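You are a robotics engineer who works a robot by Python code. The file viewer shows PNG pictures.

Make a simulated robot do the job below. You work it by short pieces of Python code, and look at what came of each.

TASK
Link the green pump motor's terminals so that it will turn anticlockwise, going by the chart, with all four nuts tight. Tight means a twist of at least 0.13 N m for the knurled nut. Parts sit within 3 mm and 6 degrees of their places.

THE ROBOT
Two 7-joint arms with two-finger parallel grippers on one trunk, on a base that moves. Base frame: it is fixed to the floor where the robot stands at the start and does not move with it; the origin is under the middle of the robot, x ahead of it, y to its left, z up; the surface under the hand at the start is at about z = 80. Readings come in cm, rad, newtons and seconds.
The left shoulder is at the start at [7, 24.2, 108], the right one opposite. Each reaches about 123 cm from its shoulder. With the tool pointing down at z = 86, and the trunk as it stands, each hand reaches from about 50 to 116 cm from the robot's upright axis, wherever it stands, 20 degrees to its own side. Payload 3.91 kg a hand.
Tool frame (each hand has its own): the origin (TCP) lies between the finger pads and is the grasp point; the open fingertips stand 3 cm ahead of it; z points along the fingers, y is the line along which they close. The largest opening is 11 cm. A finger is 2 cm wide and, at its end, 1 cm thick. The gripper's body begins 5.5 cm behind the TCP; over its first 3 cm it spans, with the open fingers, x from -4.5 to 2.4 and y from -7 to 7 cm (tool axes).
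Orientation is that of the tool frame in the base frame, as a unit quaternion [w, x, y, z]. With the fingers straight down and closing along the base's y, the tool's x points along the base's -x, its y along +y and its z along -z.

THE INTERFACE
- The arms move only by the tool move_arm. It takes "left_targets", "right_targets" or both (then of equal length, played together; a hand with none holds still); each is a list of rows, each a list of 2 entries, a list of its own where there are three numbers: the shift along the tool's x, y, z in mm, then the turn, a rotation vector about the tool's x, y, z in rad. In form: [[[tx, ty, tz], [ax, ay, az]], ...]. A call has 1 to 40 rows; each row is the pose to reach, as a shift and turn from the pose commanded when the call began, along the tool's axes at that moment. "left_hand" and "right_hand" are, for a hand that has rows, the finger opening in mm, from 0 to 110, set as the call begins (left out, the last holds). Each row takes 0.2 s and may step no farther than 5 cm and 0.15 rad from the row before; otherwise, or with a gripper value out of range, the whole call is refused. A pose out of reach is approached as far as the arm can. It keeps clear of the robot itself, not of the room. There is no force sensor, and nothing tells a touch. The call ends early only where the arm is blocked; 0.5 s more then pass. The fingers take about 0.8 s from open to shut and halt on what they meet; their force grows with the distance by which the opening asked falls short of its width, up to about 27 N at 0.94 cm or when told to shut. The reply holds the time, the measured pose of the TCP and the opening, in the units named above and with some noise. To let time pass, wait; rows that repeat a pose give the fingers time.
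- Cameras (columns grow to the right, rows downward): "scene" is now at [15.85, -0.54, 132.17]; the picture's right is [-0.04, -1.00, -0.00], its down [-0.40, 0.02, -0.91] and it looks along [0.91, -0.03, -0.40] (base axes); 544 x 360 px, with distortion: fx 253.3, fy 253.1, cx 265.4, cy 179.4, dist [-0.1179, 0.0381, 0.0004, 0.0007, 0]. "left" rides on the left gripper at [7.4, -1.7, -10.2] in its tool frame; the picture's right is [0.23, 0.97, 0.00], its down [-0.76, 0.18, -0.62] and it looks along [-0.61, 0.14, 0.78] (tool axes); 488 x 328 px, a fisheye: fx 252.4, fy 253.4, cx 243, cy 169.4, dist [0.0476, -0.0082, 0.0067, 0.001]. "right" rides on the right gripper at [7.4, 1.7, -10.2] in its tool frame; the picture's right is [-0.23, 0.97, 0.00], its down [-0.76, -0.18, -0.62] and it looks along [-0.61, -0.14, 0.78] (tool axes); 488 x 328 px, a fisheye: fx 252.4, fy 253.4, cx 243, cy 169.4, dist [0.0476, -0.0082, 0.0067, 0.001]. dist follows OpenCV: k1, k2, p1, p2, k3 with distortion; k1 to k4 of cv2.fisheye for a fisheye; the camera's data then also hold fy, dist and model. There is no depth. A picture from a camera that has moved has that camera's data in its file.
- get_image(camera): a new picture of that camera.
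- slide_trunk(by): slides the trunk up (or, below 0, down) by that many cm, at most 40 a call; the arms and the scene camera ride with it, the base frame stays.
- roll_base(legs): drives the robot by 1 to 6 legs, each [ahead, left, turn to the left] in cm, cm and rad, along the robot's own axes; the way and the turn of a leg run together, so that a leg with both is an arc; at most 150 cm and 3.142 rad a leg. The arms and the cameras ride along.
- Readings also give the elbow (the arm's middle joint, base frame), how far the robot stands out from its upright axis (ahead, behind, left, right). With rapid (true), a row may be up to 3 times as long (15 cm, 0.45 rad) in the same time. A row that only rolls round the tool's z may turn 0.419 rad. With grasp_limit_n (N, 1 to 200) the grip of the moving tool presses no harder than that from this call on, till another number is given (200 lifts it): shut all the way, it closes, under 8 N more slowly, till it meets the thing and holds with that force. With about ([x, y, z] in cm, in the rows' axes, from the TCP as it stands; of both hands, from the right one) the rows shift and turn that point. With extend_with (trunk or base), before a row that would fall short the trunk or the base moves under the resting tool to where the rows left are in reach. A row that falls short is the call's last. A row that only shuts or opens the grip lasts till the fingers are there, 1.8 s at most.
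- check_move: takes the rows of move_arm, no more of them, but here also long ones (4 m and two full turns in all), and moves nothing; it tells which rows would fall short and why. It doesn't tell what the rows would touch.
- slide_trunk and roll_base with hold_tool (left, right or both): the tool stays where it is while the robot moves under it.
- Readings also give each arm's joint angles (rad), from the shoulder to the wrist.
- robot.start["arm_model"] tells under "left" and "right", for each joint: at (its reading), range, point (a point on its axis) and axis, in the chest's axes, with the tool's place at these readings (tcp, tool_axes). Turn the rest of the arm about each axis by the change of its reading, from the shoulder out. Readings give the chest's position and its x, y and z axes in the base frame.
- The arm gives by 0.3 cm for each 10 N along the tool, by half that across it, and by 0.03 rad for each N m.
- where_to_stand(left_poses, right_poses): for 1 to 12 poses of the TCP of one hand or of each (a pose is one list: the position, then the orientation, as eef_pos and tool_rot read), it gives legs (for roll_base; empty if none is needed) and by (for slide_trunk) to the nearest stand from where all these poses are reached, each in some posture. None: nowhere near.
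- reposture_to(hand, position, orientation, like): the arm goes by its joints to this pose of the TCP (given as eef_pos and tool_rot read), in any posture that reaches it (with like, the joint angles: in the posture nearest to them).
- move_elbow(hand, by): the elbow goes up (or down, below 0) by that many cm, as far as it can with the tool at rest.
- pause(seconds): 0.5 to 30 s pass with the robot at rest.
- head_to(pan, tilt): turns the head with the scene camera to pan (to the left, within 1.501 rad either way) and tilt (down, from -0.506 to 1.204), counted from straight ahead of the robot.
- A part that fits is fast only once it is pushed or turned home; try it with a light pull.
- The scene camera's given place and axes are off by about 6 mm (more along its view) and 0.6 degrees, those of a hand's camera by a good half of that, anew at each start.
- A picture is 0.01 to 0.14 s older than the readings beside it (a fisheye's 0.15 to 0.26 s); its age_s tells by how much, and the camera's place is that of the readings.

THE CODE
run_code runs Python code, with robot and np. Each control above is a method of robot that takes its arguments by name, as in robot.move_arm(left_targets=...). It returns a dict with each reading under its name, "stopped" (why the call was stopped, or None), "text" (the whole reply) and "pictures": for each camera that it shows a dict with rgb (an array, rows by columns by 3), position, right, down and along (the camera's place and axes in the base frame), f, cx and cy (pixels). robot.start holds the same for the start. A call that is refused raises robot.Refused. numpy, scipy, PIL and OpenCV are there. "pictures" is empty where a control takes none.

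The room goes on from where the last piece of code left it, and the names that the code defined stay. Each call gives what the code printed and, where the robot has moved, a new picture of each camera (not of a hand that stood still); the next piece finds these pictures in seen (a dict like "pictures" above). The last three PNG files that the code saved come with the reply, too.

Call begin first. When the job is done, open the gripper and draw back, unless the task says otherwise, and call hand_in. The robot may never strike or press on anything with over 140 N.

Request:
begin()

```text
The code runs in /workdir/runs/start0.
time: 0.0
left_eef_pos: [63.03, 11.9, 115.69]
left_tool_rot: [-0.001, 0.0, 1.0, 0.002]
left_finger_gap: 11.0
left_joint angles: [1.644, 0.675, -1.098, 2.0, -1.29, 2.011, -1.74]
left_elbow: [50.72, 55.7, 112.91]
right_eef_pos: [62.37, -39.97, 123.13]
right_tool_rot: [0.0, 0.0, 1.0, 0.001]
right_finger_gap: 11.0
right_joint angles: [-0.251, 2.225, 0.567, 1.911, -0.902, 1.56, -2.532]
right_elbow: [18.24, -65.87, 140.82]
trunk travel left (down, up): [-52.5, 41.5]
robot x, y, heading: [-0.41, -0.04, 0.001]
stands out: [68.3, 27.0, 64.6, 76.2]
chest position: [0.79, -0.06, 108.0]
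chest axes: [[1.0, 0.0, -0.008], [0.0, 1.0, 0.0014], [0.008, -0.0014, 1.0]]
head pan, tilt: [-0.037, 0.408]
at 0 s; pictures: scene, right, left
```

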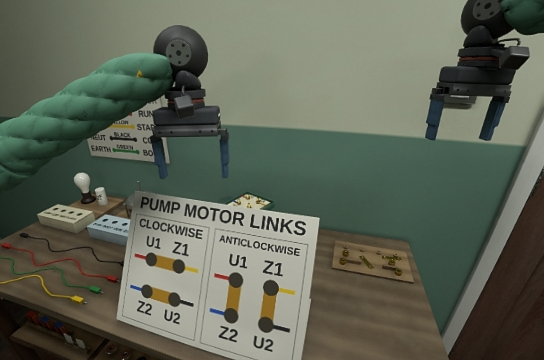

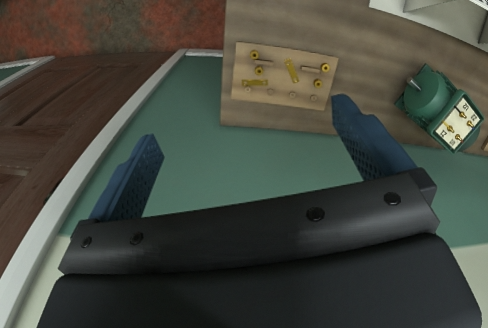

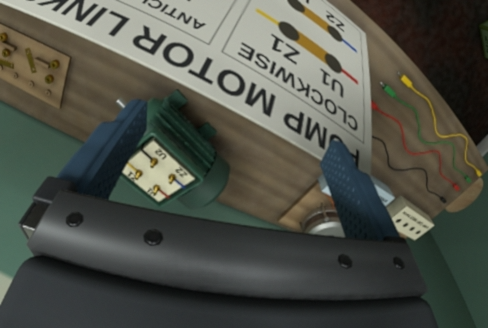

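```python
import numpy as np, cv2, json
from PIL import Image
s=robot.start
for k,v in s.items():
    if k not in('pictures','text'): print(k, v)
for c,p in s['pictures'].items():
    print(c,{k:v for k,v in p.items() if k!='rgb'})
    Image.fromarray(p['rgb']).resize((p['rgb'].shape[1]*3,p['rgb'].shape[0]*3),Image.LANCZOS).save(f'{c}_big.png')
```

```text
stopped None
time 0.0
left_eef_pos [63.03, 11.9, 115.69]
left_tool_rot [-0.001, 0.0, 1.0, 0.002]
left_finger_gap 11.0
left_joint angles [1.644, 0.675, -1.098, 2.0, -1.29, 2.011, -1.74]
left_elbow [50.72, 55.7, 112.91]
right_eef_pos [62.37, -39.97, 123.13]
right_tool_rot [0.0, 0.0, 1.0, 0.001]
right_finger_gap 11.0
right_joint angles [-0.251, 2.225, 0.567, 1.911, -0.902, 1.56, -2.532]
right_elbow [18.24, -65.87, 140.82]
trunk travel left (down, up) [-52.5, 41.5]
robot x, y, heading [-0.41, -0.04, 0.001]
stands out [68.3, 27.0, 64.6, 76.2]
chest position [0.79, -0.06, 108.0]
chest axes [[1.0, 0.0, -0.008], [0.0, 1.0, 0.0014], [0.008, -0.0014, 1.0]]
head pan, tilt [-0.037, 0.408]
arm_model {'left': {'at': [1.64375, 0.67597, -1.09694, 2.0005, -1.2891, 2.01062, -1.74044], 'range': [[-1.15192, 2.96706], [-0.40143, 2.56563], [-2.56563, 2.56563], [0.03491, 2.51327], [-2.86234, 2.86234], [-2.00713, 2.00713], [-3.00197, 3.00197]], 'point': [[6.13, 15.74, 0.1], [6.13, 24.41, 0.09], [18.75, 34.56, 1.1], [50.1, 55.67, 5.31], [55.88, 42.48, 13.15], [60.87, 12.23, 27.73], [60.95, 12.22, 22.23]], 'axis': [[0.0, -1.0, 0.0014], [-0.0808, 0.0014, 0.9967], [-0.7776, -0.6257, -0.0622], [0.3565, -0.3572, -0.8633], [-0.147, 0.8911, -0.4294], [0.9854, 0.1696, 0.0147], [-0.0152, 0.0016, 0.9999]], 'slides': [False, False, False, False, False, False, False], 'tcp': [61.15, 12.2, 8.73], 'tool_axes': [[-0.9999, -0.0008, -0.0152], [-0.0008, 1.0, -0.0016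], [0.0152, -0.0016, -0.9999]]}, 'right': {'at': [-0.25133, 2.2246, 0.56688, 1.91114, -0.90268, 1.5598, -2.53177], 'range': [[-1.15192, 2.96706], [-0.40143, 2.56563], [-2.56563, 2.56563], [0.03491, 2.51327], [-2.86234, 2.86234], [-2.00713, 2.00713], [-3.00197, 3.00197]], 'point': [[6.13, -15.43, 0.15], [6.13, -24.09, 0.16], [8.51, -36.96, 9.75], [17.47, -65.76, 32.92], [32.22, -58.98, 35.26], [60.05, -39.54, 35.28], [60.13, -39.55, 29.78]], 'axis': [[0.0, -1.0, 0.0014], [-0.9705, 0.0004, 0.2409], [0.1465, -0.7929, 0.5915], [-0.3598, 0.5142, 0.7785], [0.8197, 0.5728, 0.0005], [-0.5728, 0.8197, -0.0104], [0.0153, -0.002, -0.9999]], 'slides': [False, False, False, False, False, False, False], 'tcp': [60.34, -39.57, 16.28], 'tool_axes': [[-0.9999, -0.0001, -0.0153], [-0.0001, 1.0, -0.002], [0.0153, -0.002, -0.9999]]}}
scene {'position': array([ 15.85,  -0.54, 132.17]), 'right': array([-0.0359, -0.9994, -0.0012]), 'down': array([-0.4039,  0.0156, -0.9147]), 'along': array([ 0.9141, -0.0324, -0.4042]), 'f': 253.3, 'cx': 265.4, 'cy': 179.4, 'fy': 253.1, 'dist': array([-0.1179,  0.0381,  0.0004,  0.0007,  0.    ]), 'model': 'radial', 'age_s': 0.037}
right {'position': array([ 54.85, -38.28, 133.26]), 'right': array([0.2273, 0.9738, 0.001 ]), 'down': array([ 0.7613, -0.1784,  0.6233]), 'along': array([ 0.6072, -0.1409, -0.782 ]), 'f': 252.4, 'cx': 243.0, 'cy': 169.4, 'fy': 253.4, 'dist': array([ 0.0476, -0.0082,  0.0067,  0.001 ]), 'model': 'fisheye', 'age_s': 0.208}
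left {'position': array([ 55.67,  10.07, 125.85]), 'right': array([-0.2265,  0.974 ,  0.0025]), 'down': array([0.7625, 0.1758, 0.6227]), 'along': array([ 0.606 ,  0.1429, -0.7825]), 'f': 252.4, 'cx': 243.0, 'cy': 169.4, 'fy': 253.4, 'dist': array([ 0.0476, -0.0082,  0.0067,  0.001 ]), 'model': 'fisheye', 'age_s': 0.198}
at 0 s; pictures: scene_big.png, right_big.png, left_big.png
```

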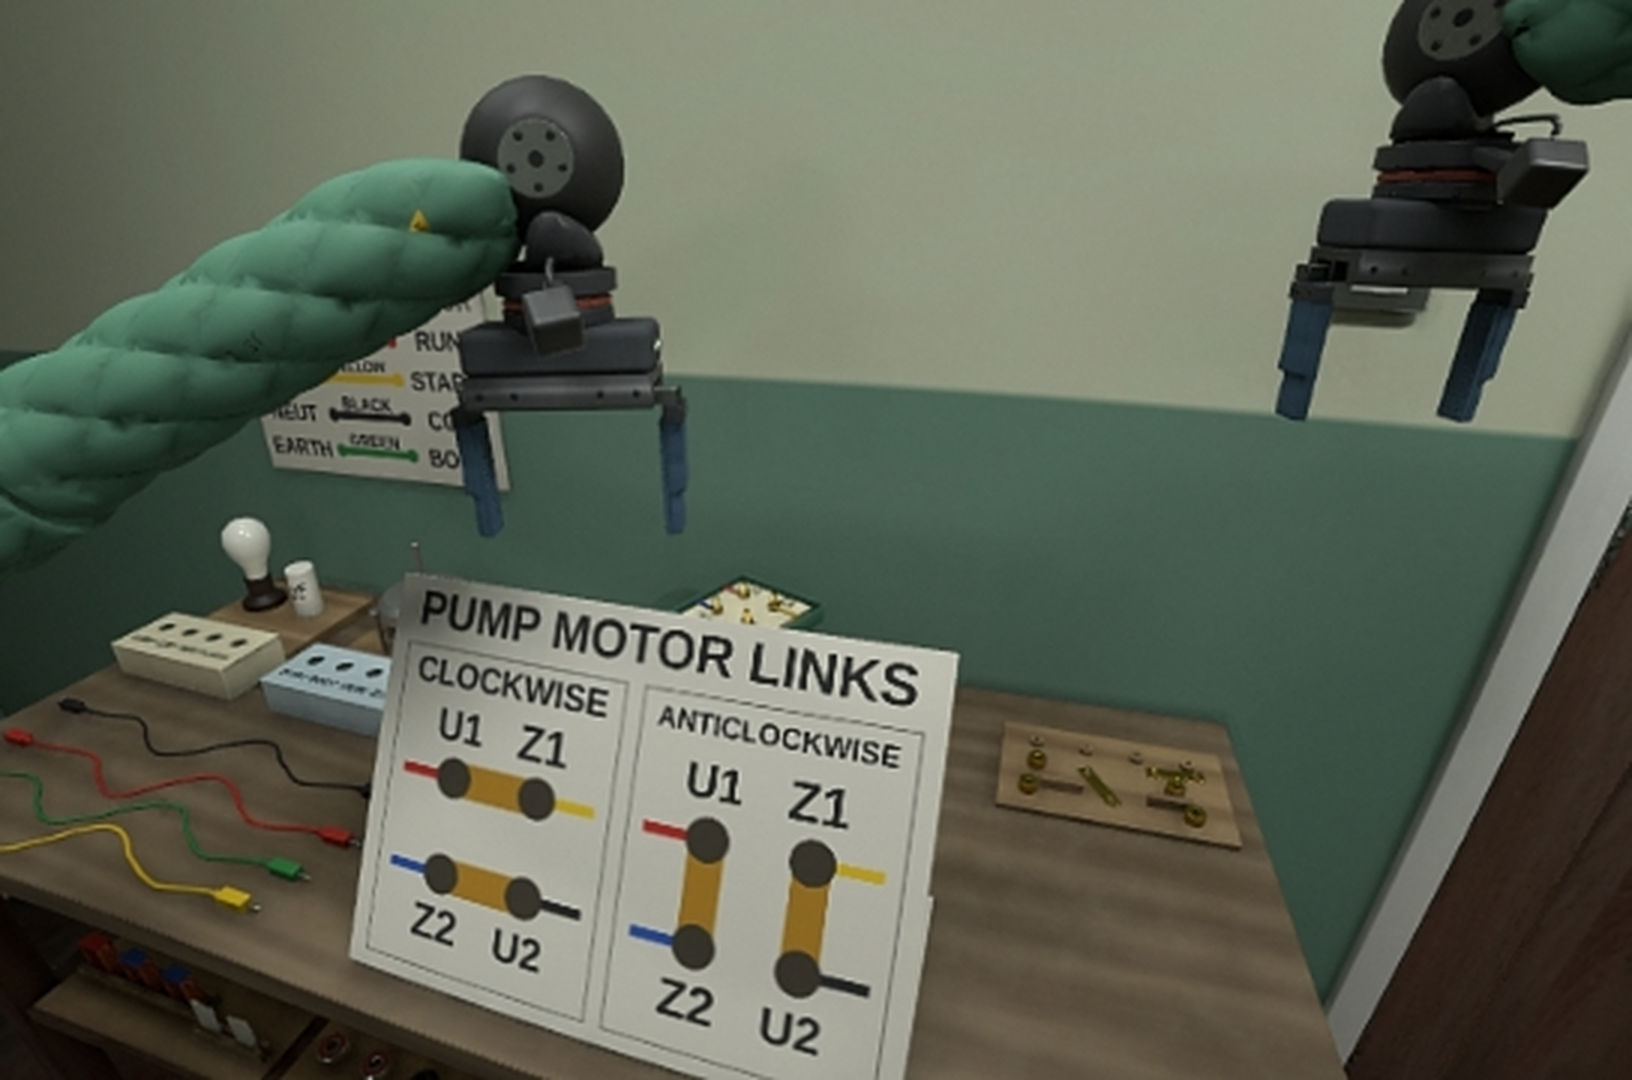

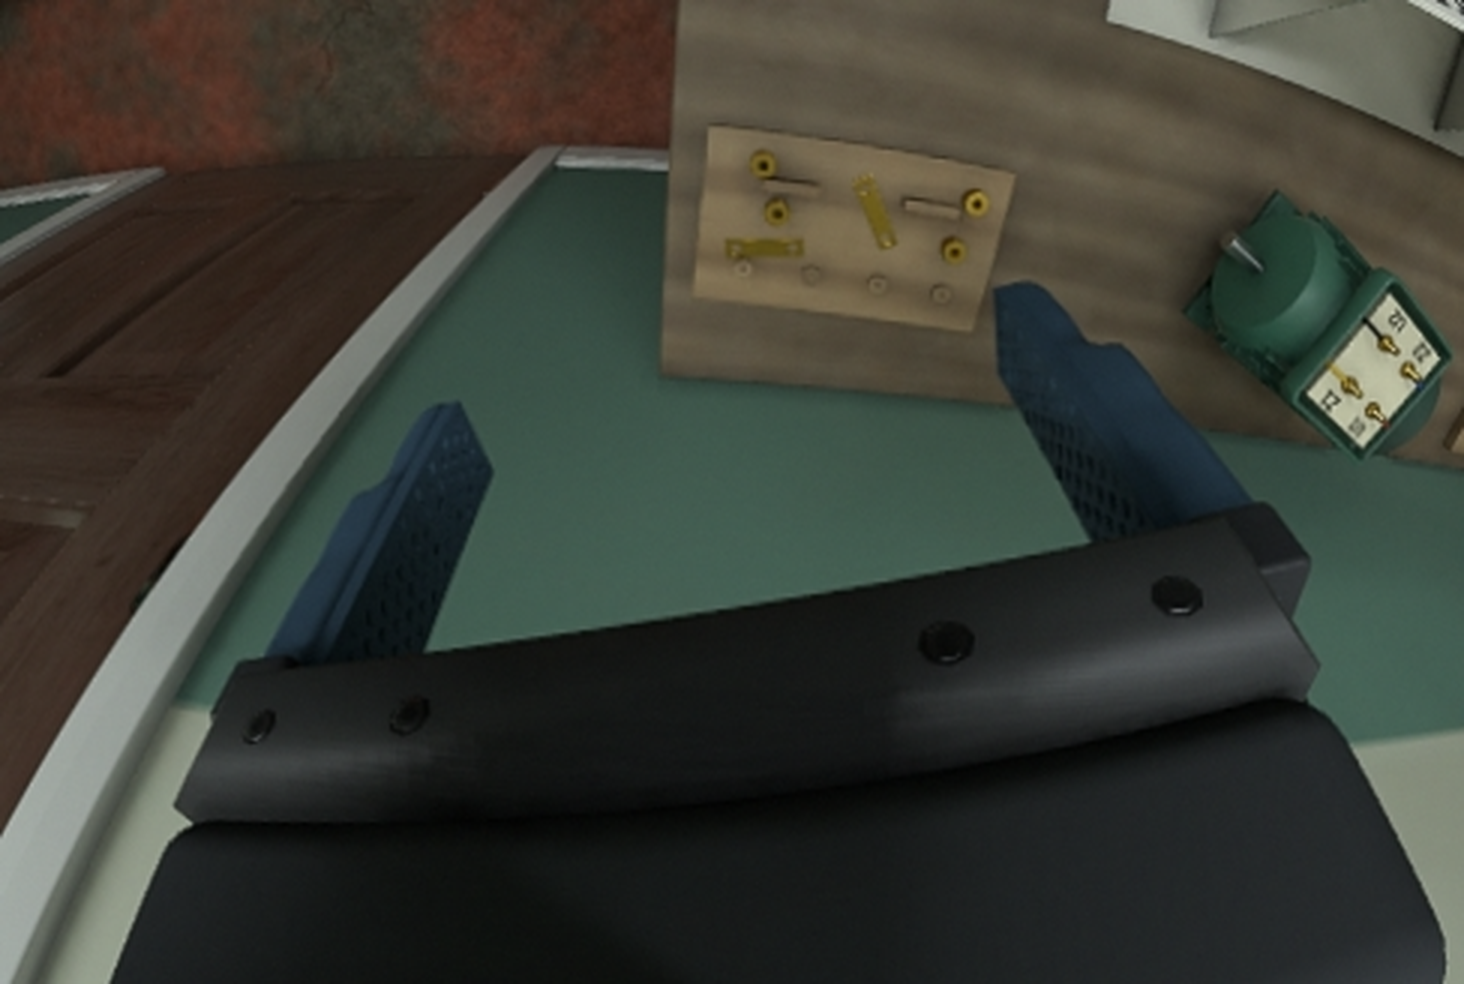

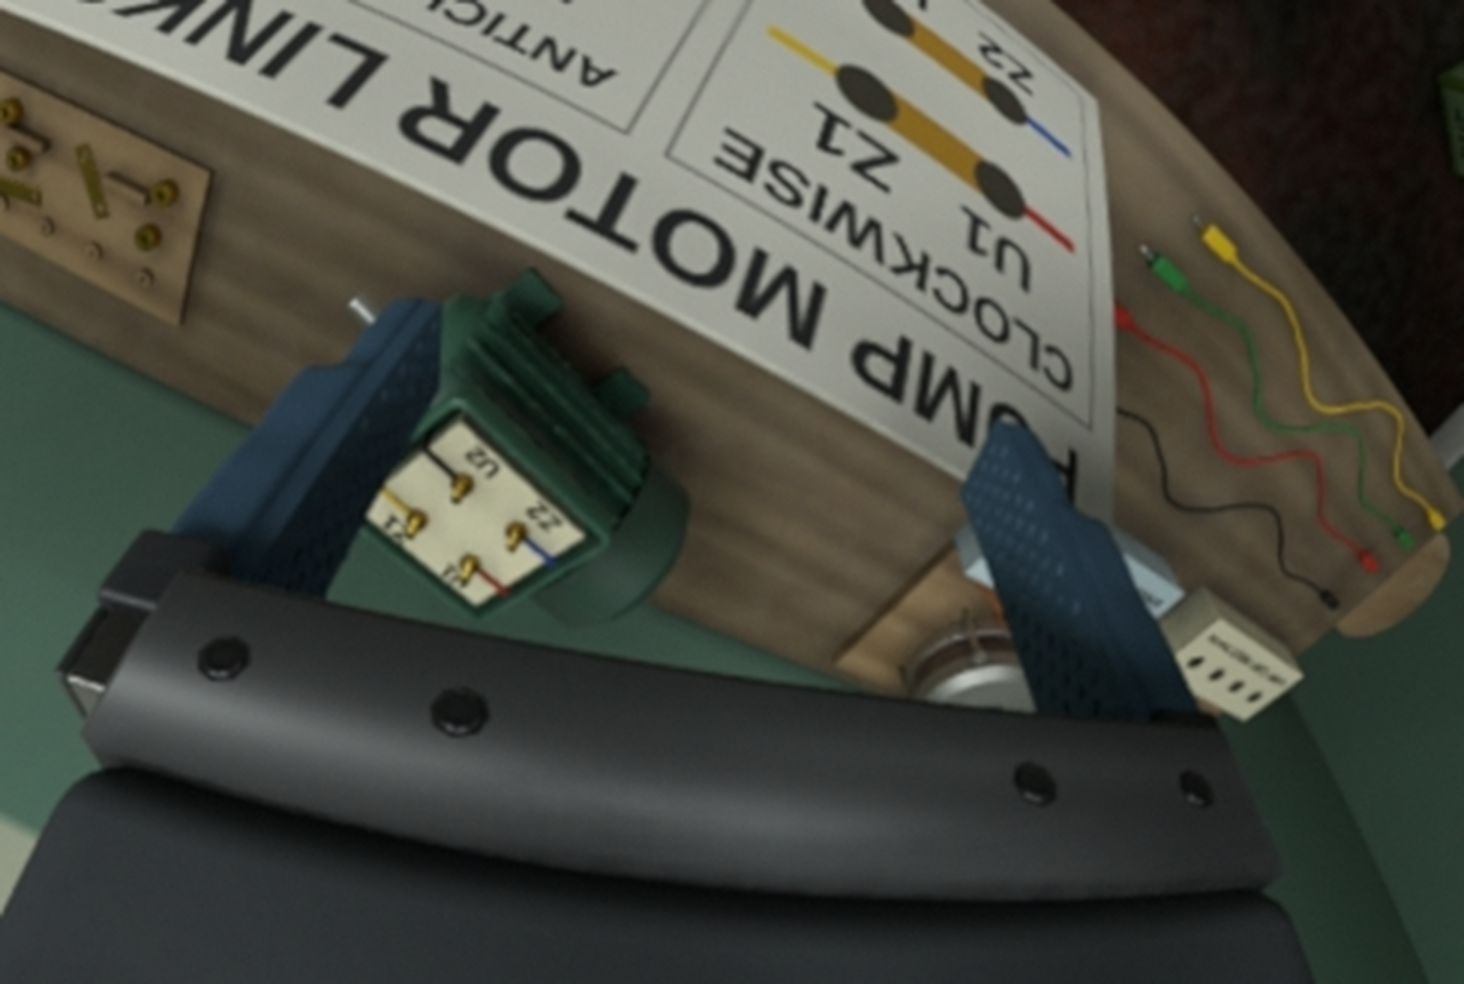

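```python
from scipy.spatial.transform import Rotation as Rot
from scipy.optimize import least_squares
import pickle, time
def Kof(p): return np.array([[p['f'],0,p['cx']],[0,p['fy'],p['cy']],[0,0,1.]])
def Rof(p):
    R=np.array([p['right'],p['down'],p['along']],float).T
    u,_,vt=np.linalg.svd(R); return u@vt
def ray(p,uv):
    uv=np.array(uv,float).reshape(-1,1,2)
    if p['model']=='fisheye':
        n=cv2.fisheye.undistortPoints(uv,Kof(p),np.array(p['dist'],float))
    else:
        n=cv2.undistortPointsIter(uv,Kof(p),np.array(p['dist'],float),None,None,(3,100,1e-9))
    n=n.reshape(-1,2); d=np.c_[n,np.ones(len(n))]@Rof(p).T
    d/=np.linalg.norm(d,axis=1)[:,None]
    return d if len(d)>1 else d[0]
def proj(p,X):
    X=np.array(X,float).reshape(-1,3); c=(X-p['position'])@Rof(p)
    if p['model']=='fisheye':
        r=np.hypot(c[:,0],c[:,1]); th=np.arctan2(r,c[:,2]); k=p['dist']
        td=th*(1+k[0]*th**2+k[1]*th**4+k[2]*th**6+k[3]*th**8)
        sc=td/np.maximum(r,1e-12)
        uv=np.c_[p['f']*c[:,0]*sc+p['cx'],p['fy']*c[:,1]*sc+p['cy']]
    else:
        uv=cv2.projectPoints(c,np.zeros(3),np.zeros(3),Kof(p),np.array(p['dist'],float))[0].reshape(-1,2)
    return uv if len(uv)>1 else uv[0]
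def onz(p,uv,z):
    d=np.atleast_2d(ray(p,uv)); t=(z-p['position'][2])/d[:,2]
    X=p['position']+d*t[:,None]; return X if len(X)>1 else X[0]
def tri(obs):
    A=np.zeros((3,3));b=np.zeros(3)
    for p,uv in obs:
        d=ray(p,uv);M=np.eye(3)-np.outer(d,d);A+=M;b+=M@p['position']
    X=np.linalg.solve(A,b)
    return X,[np.round(proj(p,X)-uv,1) for p,uv in obs]
P0=s['pictures']
def b3(u,v): return ((u+.5)/3-.5,(v+.5)/3-.5)
np.set_printoptions(precision=3,suppress=True,linewidth=160)
for name,o in dict(
 U2=[('right',1387,345),('left',460,488)],
 Z2=[('right',1410,372),('left',515,536)],
 Z1=[('right',1351,386),('left',414,522)],
 U1=[('right',1375,412),('left',468,568)],
 boardNL=[('right',1017,173),('left',213,172),('scene',996,805)],
 boardFL=[('right',973,331),('left',181,325),('scene',1006,722)],
 boardNR=[('right',709,125),('scene',1240,847)],
 boardFR=[('right',693,296),('scene',1222,752)],
 tabFR=[('right',661,376),('scene',1226,722)],
 nutA=[('right',977,203),('left',165,191),('scene',1027,780)],
 nutB=[('right',954,250),('left',148,237),('scene',1037,757)],
 chartTL=[('left',1112,590),('scene',405,573)],
 ).items():
    print(name,*tri([(P0[c],b3(u,v)) for c,u,v in o]))
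for uv in [(405,573),(958,655),(350,958)]:
    print(uv,[onz(P0['scene'],b3(*uv),z) for z in (80,95,100,105)])
```

```text
U2 [80.528  1.719 95.752] [array([0.2, 0.8]), array([ 0.1, -1.1])]
Z2 [83.053  4.787 95.826] [array([0.2, 0.7]), array([ 0.1, -1. ])]
Z1 [83.424 -0.885 95.766] [array([0.3, 0.9]), array([ 0.1, -1.1])]
U1 [86.04   2.203 95.844] [array([0.3, 0.8]), array([ 0.1, -1.1])]
boardNL [ 70.672 -21.319  80.167] [array([-2. , -0.8]), array([ 0.9, -1.3]), array([-1.1, -1.9])]
boardFL [ 82.695 -25.606  80.502] [array([-1.4, -0.5]), array([ 0. , -0.9]), array([-1.1, -1.1])]
boardNR [ 63.241 -42.066  80.125] [array([-2.1, -1.3]), array([-1.8, -1. ])]
boardFR [ 74.648 -46.122  81.634] [array([-2.3, -1.5]), array([-1.9, -1.1])]
tabFR [ 81.057 -50.484  80.415] [array([-2.3, -1.5]), array([-1.8, -1.1])]
nutA [ 72.041 -24.712  81.538] [array([-1.2, -0.9]), array([ 0.3, -0.2]), array([-0.8, -0.9])]
nutB [ 75.416 -26.737  81.5  ] [array([-1.2, -0.3]), array([ 0.2, -0.9]), array([-0.9, -0.9])]
chartTL [ 72.691  30.713 104.582] [array([-1. , -0.6]), array([-0.5, -0.3])]
(405, 573) [array([122.973,  58.133,  80.   ]), array([92.173, 41.263, 95.   ]), array([ 81.906,  35.64 , 100.   ]), array([ 71.639,  30.017, 105.   ])]
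(958, 655) [array([ 96.683, -23.803,  80.   ]), array([ 73.441, -17.114,  95.   ]), array([ 65.694, -14.885, 100.   ]), array([ 57.947, -12.655, 105.   ])]
(350, 958) [array([54.427, 33.057, 80.   ]), array([43.335, 23.397, 95.   ]), array([ 39.638,  20.177, 100.   ]), array([ 35.941,  16.957, 105.   ])]
at 0 s; pictures: none, as the robot has not moved
```

```python
def q2R(q): return Rot.from_quat([q[1],q[2],q[3],q[0]]).as_matrix()
def R2q(R):
    q=Rot.from_matrix(R).as_quat(); return [float(q[3]),float(q[0]),float(q[1]),float(q[2])]
RD=np.diag([-1.,1,-1])
def Rz(a): return Rot.from_rotvec([0,0,a]).as_matrix()
def down(yaw): return Rz(yaw)@RD
CMD={h:(np.array(s[h+'_eef_pos'],float),q2R(s[h+'_tool_rot'])) for h in('left','right')}
LAST=[s]
def meas(r,h='right'): return np.array(r[h+'_eef_pos'],float),q2R(r[h+'_tool_rot'])
def yawof(R):
    M=R@RD.T; return np.arctan2(M[1,0]-M[0,1],M[0,0]+M[1,1])
def rows_for(h,poses):
    p0,R0=CMD[h]
    return [[(R0.T@(np.array(p)-p0)*10).tolist(),Rot.from_matrix(R0.T@R).as_rotvec().tolist()] for p,R in poses]
def interp(p0,R0,p1,R1,step=3.0,astep=0.12):
    rv=Rot.from_matrix(R0.T@R1).as_rotvec()
    n=max(1,int(np.ceil(np.linalg.norm(p1-p0)/step-1e-9)),int(np.ceil(np.linalg.norm(rv)/astep-1e-9)))
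    return [(p0+(p1-p0)*i/n,R0@Rot.from_rotvec(rv*i/n).as_matrix()) for i in range(1,n+1)]
def report(r,h='right'):
    p,R=meas(r,h); pc,Rc=CMD[h]
    print(f"t={r['time']:.1f} pos",p,'err(mm)',np.round((p-pc)*10,1),'rot err',np.round(Rot.from_matrix(R@Rc.T).as_rotvec(),3),f"yaw {yawof(R):.3f} gap {r[h+'_finger_gap']} j",r[h+'_joint angles'],'elb',r[h+'_elbow'],'STOP '+str(r['stopped']) if r['stopped'] else '')
def play(poses,h='right',grip=None,quiet=False,**kw):
    a={h+'_targets':rows_for(h,poses)}
    if grip is not None: a[h+'_hand']=float(grip)
    r=robot.move_arm(**a,**kw)
    CMD[h]=(np.array(poses[-1][0],float),poses[-1][1]); LAST[0]=r
    if not quiet or r['stopped']: report(r,h)
    if r['stopped']: print(r['text'])
    return r
def goto(p=None,R=None,h='right',grip=None,step=3.0,astep=0.12,hold=0,quiet=False,**kw):
    p0,R0=CMD[h]
    p=p0 if p is None else np.array(p,float); R=R0 if R is None else R
    ps=interp(p0,R0,p,R,step,astep)+[(p,R)]*hold
    while ps:
        r=play(ps[:40],h,grip,quiet,**kw); ps=ps[40:]
        if r['stopped']: raise RuntimeError('stopped: '+str(r['stopped']))
    return r
def chk(p,R,h='right'):
    r=robot.check_move(**{h+'_targets':rows_for(h,[(np.array(p,float),R)])}); print(r['text'])
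SH=[]
def snap(c='right',tag=''):
    r=robot.get_image(camera=c); p=dict(r['pictures'][c]); p['tag']=tag; p['cam']=c
    rr=r if 'right_eef_pos' in r else LAST[0]
    if c!='scene':
        p['tp'],p['tR']=meas(rr,c); p['cp'],p['cR']=CMD[c]; p['gap']=rr[c+'_finger_gap']; p['j']=rr[c+'_joint angles']
    SH.append(p); p['i']=len(SH)-1; return p
def show(p,name,box=None,k=3,marks=None,grid=0):
    im=p['rgb'] if isinstance(p,dict) else p
    x0,y0,x1,y1=box if box else (0,0,im.shape[1],im.shape[0])
    x0,y0=max(0,int(x0)),max(0,int(y0)); x1,y1=min(im.shape[1],int(x1)),min(im.shape[0],int(y1))
    o=cv2.resize(np.ascontiguousarray(im[y0:y1,x0:x1]),None,fx=k,fy=k,interpolation=cv2.INTER_CUBIC)
    if marks is not None:
        for u,v in np.atleast_2d(marks):
            cv2.circle(o,(int(round((u-x0+.5)*k-.5)),int(round((v-y0+.5)*k-.5))),1,(255,0,255),-1)
    if grid:
        for u in range((x0//grid+1)*grid,x1,grid):
            X=int((u-x0+.5)*k); cv2.line(o,(X,0),(X,8),(0,255,255),1); cv2.putText(o,str(u),(X-12,20),0,.4,(0,255,255),1)
        for v in range((y0//grid+1)*grid,y1,grid):
            Y=int((v-y0+.5)*k); cv2.line(o,(0,Y),(8,Y),(0,255,255),1); cv2.putText(o,str(v),(10,Y+4),0,.4,(0,255,255),1)
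    if name: Image.fromarray(o).save(name+'.png')
    return o
TY=np.radians(-19)
chk([71,-33,96],down(TY))
r=goto([71,-33,97],down(TY),hold=2)
print(r['text'])
p=snap(); print({k:v for k,v in p.items() if k!='rgb'})
show(p,'a')
```

```text
every row is in reach
t=3.7 pos [ 70.86 -32.81  97.  ] err(mm) [-1.4  1.9  0. ] rot err [-0.002  0.002  0.002] yaw -0.330 gap 11.0 j [-0.665, 2.356, 0.538, 1.967, -1.093, 1.114, -2.066] elb [33.65, -61.1, 137.34] 
time: 3.7
left_eef_pos: [63.02, 11.93, 115.66]
left_tool_rot: [-0.001, 0.0, 1.0, 0.002]
left_finger_gap: 11.0
left_joint angles: [1.646, 0.675, -1.096, 2.002, -1.286, 2.012, -1.737]
left_elbow: [50.94, 55.43, 113.02]
right_eef_pos: [70.86, -32.81, 97.0]
right_tool_rot: [-0.001, 0.164, 0.986, -0.001]
right_finger_gap: 11.0
right_joint angles: [-0.665, 2.356, 0.538, 1.967, -1.093, 1.114, -2.066]
right_elbow: [33.65, -61.1, 137.34]
right joints allow a turn about the tool's z of: [5.236, -1.047]
trunk travel left (down, up): [-52.5, 41.5]
robot x, y, heading: [-0.41, -0.04, 0.001]
stands out: [77.6, 27.0, 64.6, 71.3]
chest position: [1.07, -0.16, 108.06]
chest axes: [[1.0, 0.0, -0.0091], [0.0, 1.0, 0.0009], [0.0091, -0.0009, 1.0]]
head pan, tilt: [-0.037, 0.408]
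{'position': array([ 64.32, -28.8 , 107.11]), 'right': array([ 0.529,  0.849, -0.004]), 'down': array([ 0.665, -0.412,  0.623]), 'along': array([ 0.527, -0.332, -0.783]), 'f': 252.4, 'cx': 243.0, 'cy': 169.4, 'fy': 253.4, 'dist': array([ 0.048, -0.008,  0.007,  0.001]), 'model': 'fisheye', 'age_s': 0.191, 'tag': '', 'cam': 'right', 'tp': array([ 70.86, -32.81,  97.  ]), 'tR': array([[-0.946,  0.324, -0.002],
       [ 0.324,  0.946, -0.002],
       [ 0.002, -0.002, -1.   ]]), 'cp': array([ 71., -33.,  97.]), 'cR': array([[-0.946,  0.326,  0.   ],
       [ 0.326,  0.946,  0.   ],
       [ 0.   ,  0.   , -1.   ]]), 'gap': 11.0, 'j': [-0.665, 2.356, 0.538, 1.967, -1.093, 1.114, -2.066], 'i': 0}
at 4 s; pictures: scene, right, a.png
```

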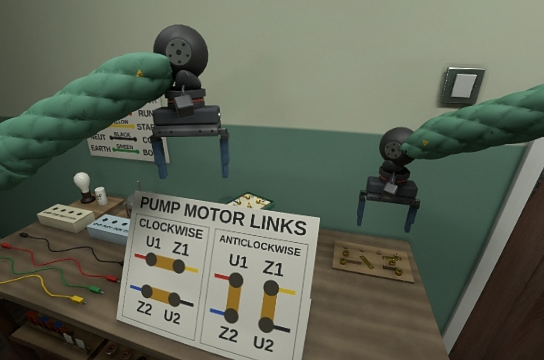

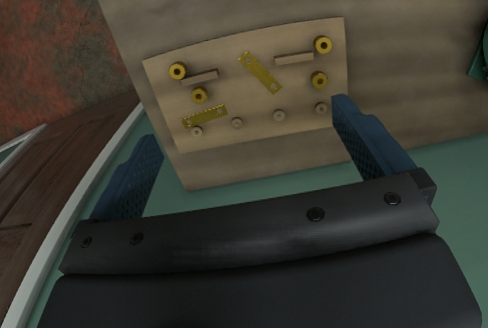

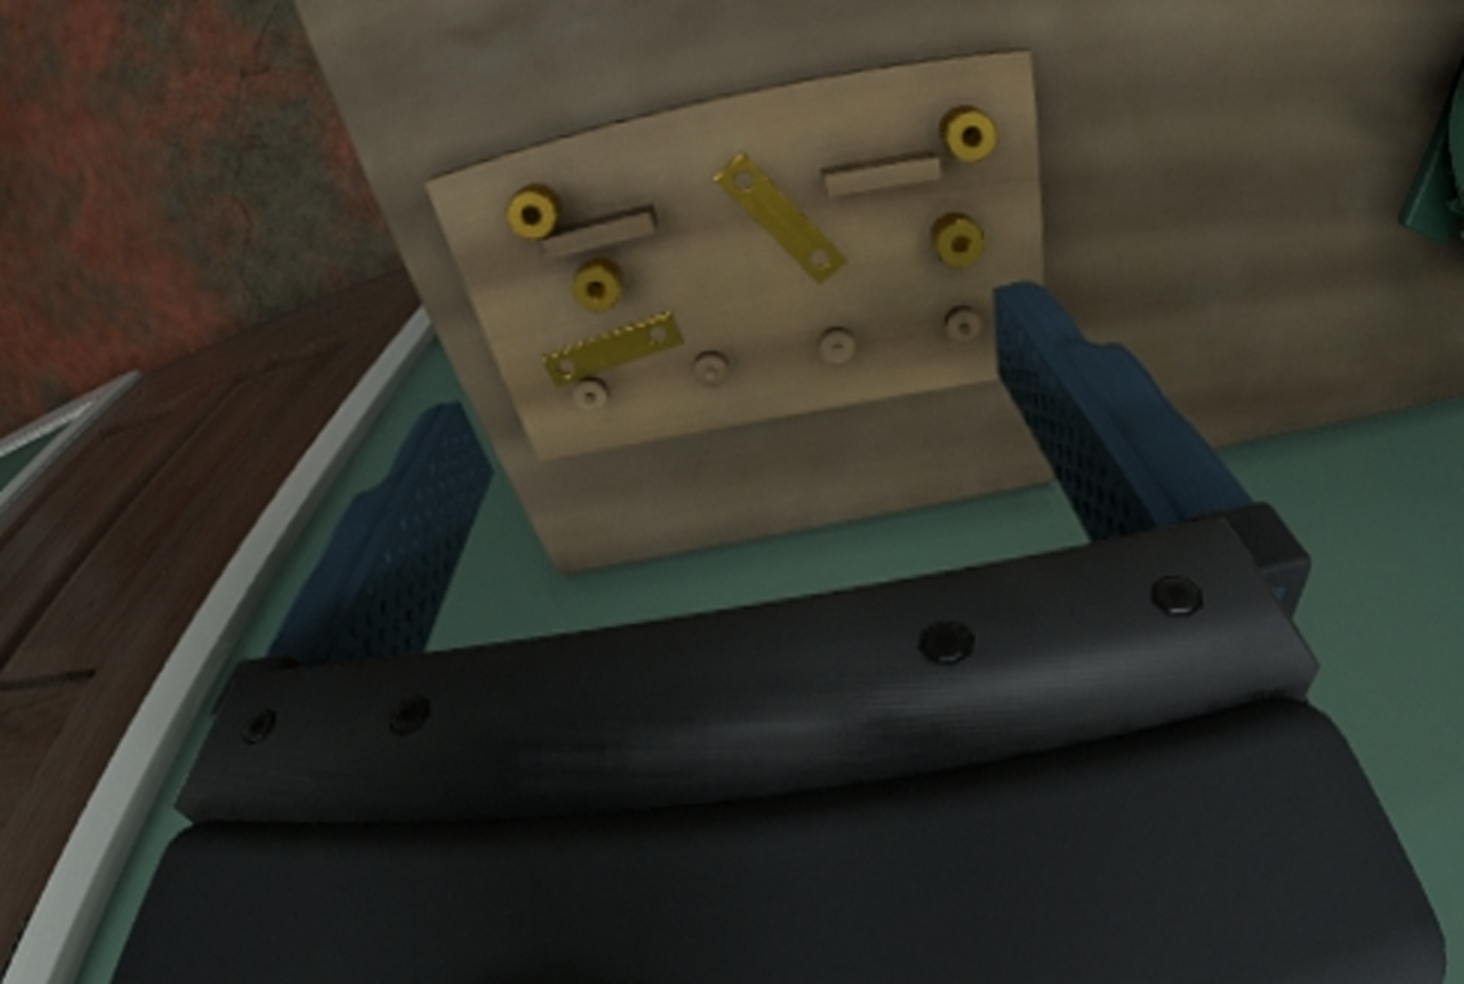

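```python
r=goto([70.5,-33,90],down(TY),hold=3); p1=snap(tag='b')
r=goto([70.5,-33,90],down(TY+0.8),hold=3); p2=snap(tag='b')
r=goto([70.5,-33,90],down(TY-0.8),hold=3); p3=snap(tag='b')
r=goto([70.5,-33,90],down(TY-1.57),hold=3); p4=snap(tag='b')
show(p1,'a',(90,0,400,200),5,grid=20); show(p4,'b',(90,0,400,200),5,grid=20)
sc=snap('scene'); show(sc,'c',(320,110,460,300),6,grid=20)
print(robot.get_image(camera='right')['text'])
```

```text
t=4.9 pos [ 70.43 -32.86  90.12] err(mm) [-0.7  1.4  1.2] rot err [-0.002  0.002  0.002] yaw -0.330 gap 11.0 j [-0.747, 2.368, 0.503, 1.986, -1.166, 1.011, -2.026] elb [36.3, -60.68, 134.96] 
t=7.0 pos [ 70.4  -33.    90.06] err(mm) [-1.   0.   0.6] rot err [-0.     0.002 -0.004] yaw 0.464 gap 11.0 j [-0.801, 2.304, 0.595, 1.988, -1.229, 1.08, -2.787] elb [36.25, -62.99, 131.96] 
t=10.5 pos [ 70.44 -32.99  90.06] err(mm) [-0.6  0.1  0.6] rot err [-0.002  0.001 -0.   ] yaw -1.132 gap 11.0 j [-0.754, 2.356, 0.515, 1.988, -1.176, 1.018, -1.218] elb [36.24, -61.18, 134.62] 
t=12.6 pos [ 70.37 -32.68  90.1 ] err(mm) [-1.3  3.2  1. ] rot err [ 0.003 -0.    -0.003] yaw -1.905 gap 11.0 j [-0.745, 2.368, 0.501, 1.99, -1.164, 1.004, -0.452] elb [36.47, -60.81, 135.11] 
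taken
at 13 s; pictures: scene, right, a.png, b.png, c.png
```

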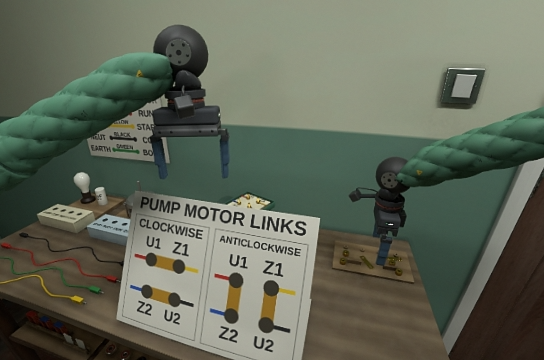

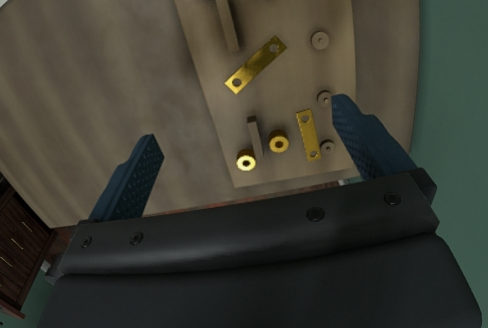

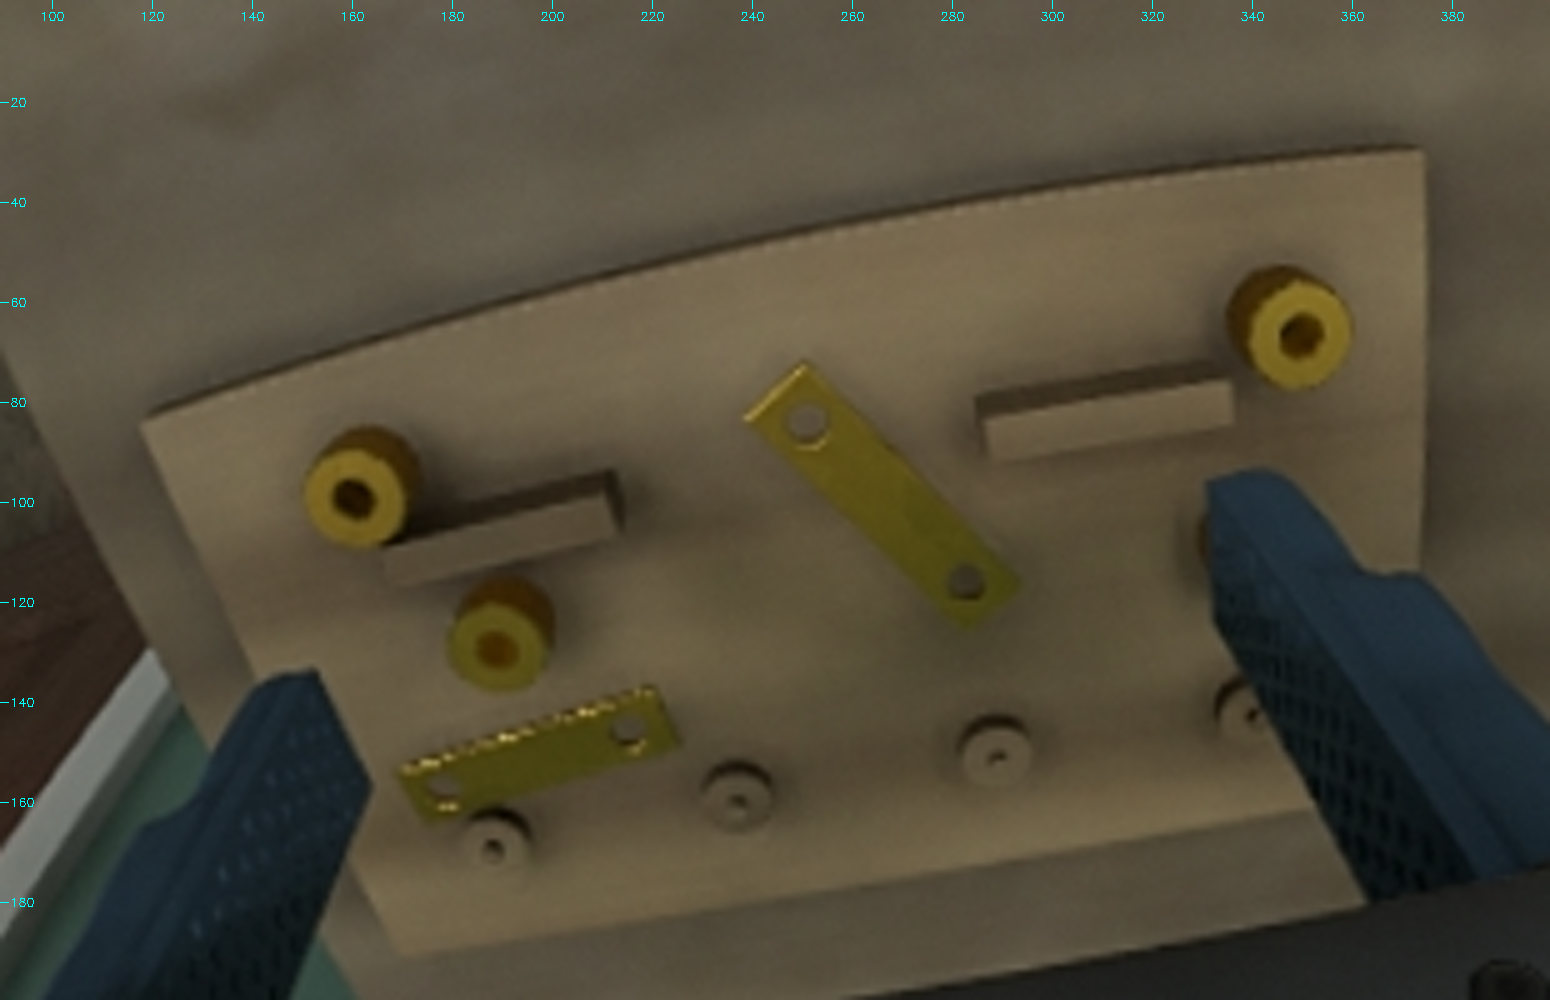

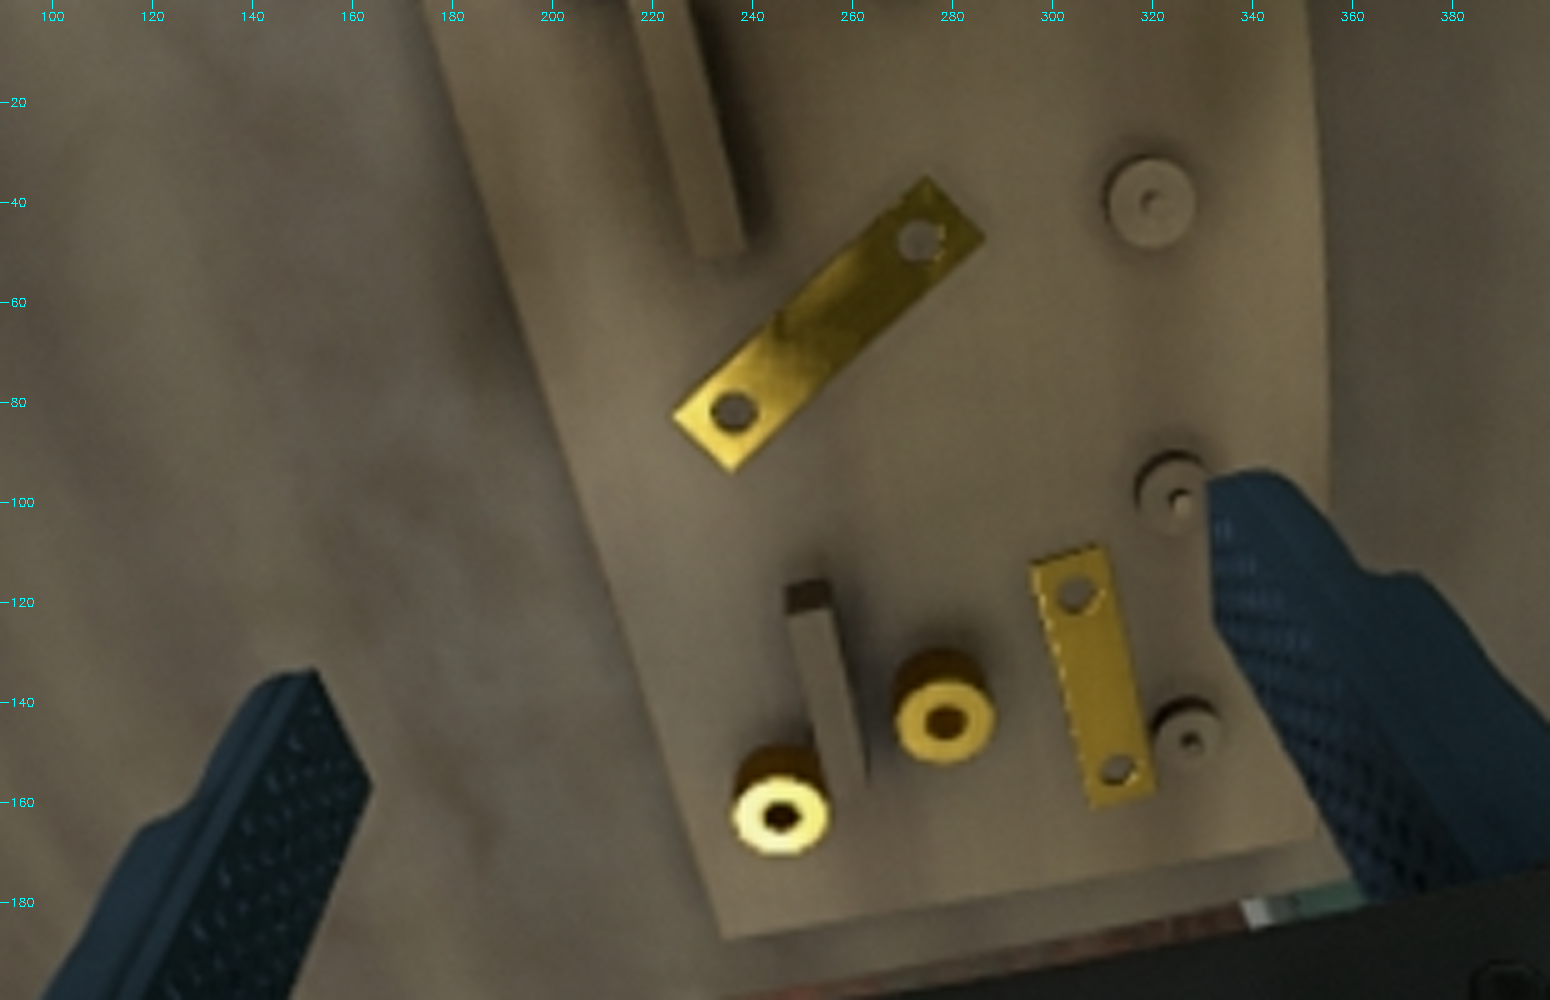

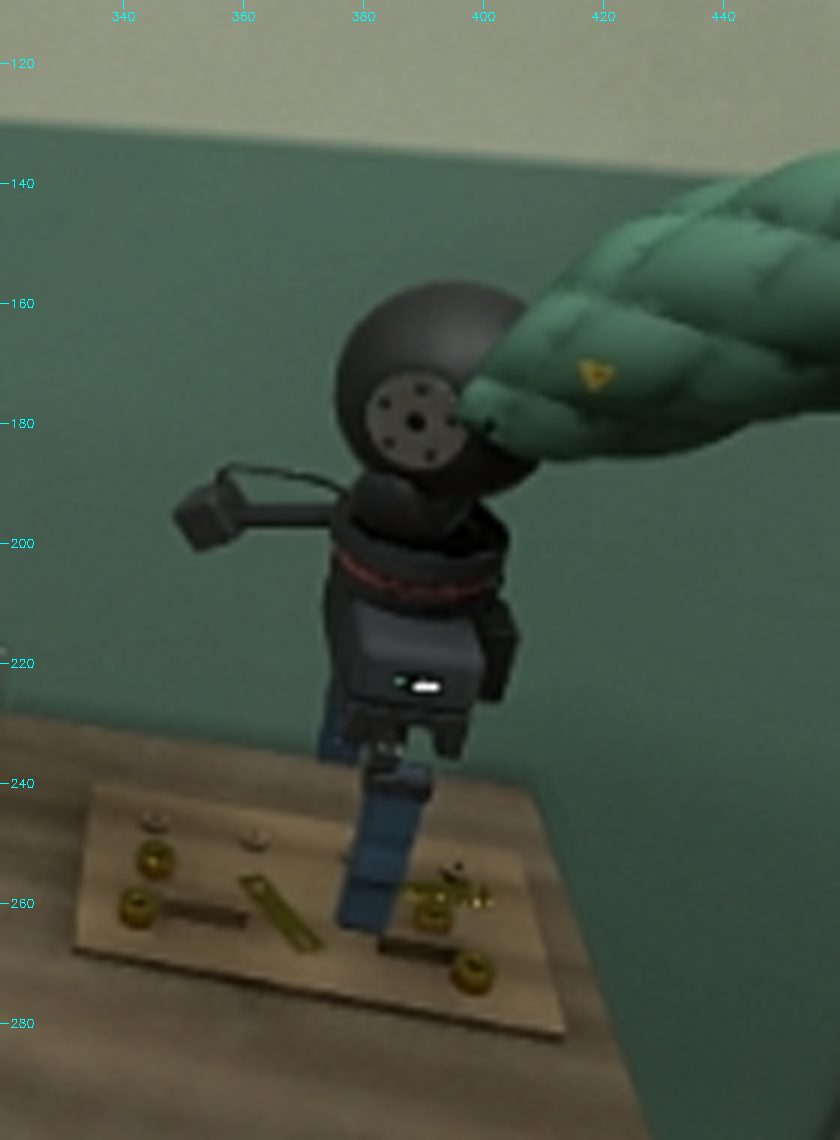

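```python
r=robot.get_image(camera='right'); print(r.keys())
for i in range(5):
    r=robot.pause(seconds=0.5); report(r); LAST[0]=r
    p=snap(tag='rep'); print(p['position'],p['along'], r['chest position'], r['robot x, y, heading'])
for p in SH:
    if p['cam']=='right':
        print(p['i'], p['tR'].T@(p['position']-p['tp']), Rot.from_matrix(p['tR'].T@Rof(p)).as_rotvec())
```

```text
dict_keys(['stopped', 'text', 'taken', 'pictures'])
t=13.1 pos [ 70.36 -32.7   90.09] err(mm) [-1.4  3.   0.9] rot err [ 0.003 -0.    -0.002] yaw -1.903 gap 11.0 j [-0.745, 2.368, 0.501, 1.99, -1.164, 1.004, -0.452] elb [36.49, -61.18, 135.2] 
[ 74.4  -26.49 100.36] [-0.333 -0.524 -0.784] [1.08, -0.16, 108.1] [-0.41, -0.04, 0.001]
t=13.6 pos [ 70.37 -32.7   90.09] err(mm) [-1.3  3.   0.9] rot err [ 0.003 -0.    -0.002] yaw -1.903 gap 11.0 j [-0.745, 2.368, 0.501, 1.99, -1.164, 1.004, -0.452] elb [36.49, -61.18, 135.2] 
[ 74.41 -26.49 100.36] [-0.333 -0.524 -0.784] [1.08, -0.16, 108.1] [-0.41, -0.04, 0.001]
t=14.1 pos [ 70.36 -32.7   90.09] err(mm) [-1.4  3.   0.9] rot err [ 0.003 -0.    -0.002] yaw -1.903 gap 11.0 j [-0.745, 2.368, 0.501, 1.99, -1.164, 1.004, -0.452] elb [36.55, -60.77, 135.12] 
[ 74.4  -26.49 100.37] [-0.333 -0.524 -0.784] [1.08, -0.16, 108.1] [-0.41, -0.04, 0.001]
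t=14.7 pos [ 70.36 -32.7   90.09] err(mm) [-1.4  3.   0.9] rot err [ 0.003 -0.    -0.002] yaw -1.903 gap 11.0 j [-0.745, 2.368, 0.501, 1.99, -1.164, 1.004, -0.452] elb [36.55, -60.77, 135.12] 
[ 74.4  -26.49 100.36] [-0.333 -0.524 -0.784] [1.08, -0.16, 108.1] [-0.41, -0.04, 0.001]
t=15.2 pos [ 70.37 -32.7   90.09] err(mm) [-1.3  3.   0.9] rot err [ 0.003 -0.    -0.002] yaw -1.903 gap 11.0 j [-0.745, 2.368, 0.501, 1.99, -1.164, 1.004, -0.452] elb [36.14, -60.7, 135.24] 
[ 74.4  -26.49 100.36] [-0.333 -0.524 -0.784] [1.08, -0.16, 108.1] [-0.41, -0.04, 0.001]
0 [  7.503   1.654 -10.102] [-0.478 -0.603  1.722]
1 [  7.347   1.538 -10.181] [-0.477 -0.605  1.723]
2 [  7.492   1.655 -10.065] [-0.479 -0.603  1.722]
3 [  7.424   1.608 -10.091] [-0.475 -0.601  1.722]
4 [  7.21    1.781 -10.261] [-0.476 -0.603  1.721]
6 [  7.217   1.786 -10.251] [-0.476 -0.604  1.722]
7 [  7.217   1.786 -10.251] [-0.476 -0.604  1.722]
8 [  7.217   1.786 -10.261] [-0.476 -0.604  1.722]
9 [  7.217   1.786 -10.251] [-0.476 -0.604  1.722]
10 [  7.214   1.777 -10.251] [-0.476 -0.604  1.722]
at 15 s; pictures: scene
```

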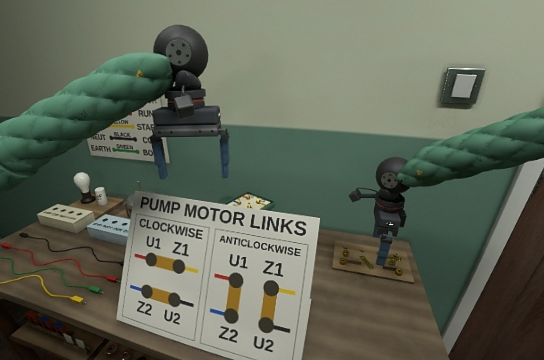

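```python
for p in SH[:5]:
    print(p['i'], p['cR'].T@(p['position']-p['cp']), Rot.from_matrix(p['cR'].T@Rof(p)).as_rotvec(), 'w', p['position']-(p['cp']+p['cR']@np.array([7.4,1.7,-10.2])), 'tcp',p['tp']-p['cp'])
show(p2,'a',(90,0,400,200),5,grid=20); show(p3,'b',(90,0,400,200),5,grid=20); show(SH[0],'c',(110,0,370,170),6,grid=20)
```

```text
0 [  7.683   1.796 -10.11 ] [-0.475 -0.603  1.719] w [-0.237  0.183 -0.09 ] tcp [-0.14  0.19  0.  ]
1 [  7.445   1.656 -10.31 ] [-0.475 -0.605  1.72 ] w [-0.057 -0.027  0.11 ] tcp [-0.07  0.14  0.12]
2 [  7.554   1.726 -10.14 ] [-0.477 -0.603  1.727] w [-0.15  -0.046 -0.06 ] tcp [-0.1   0.    0.06]
3 [  7.469   1.575 -10.14 ] [-0.475 -0.604  1.721] w [-0.142  0.009 -0.06 ] tcp [-0.06  0.01  0.06]
4 [  7.436   1.58  -10.38 ] [-0.473 -0.603  1.724] w [-0.101  0.073  0.18 ] tcp [-0.13  0.32  0.1 ]
at 15 s; pictures: a.png, b.png, c.png
```

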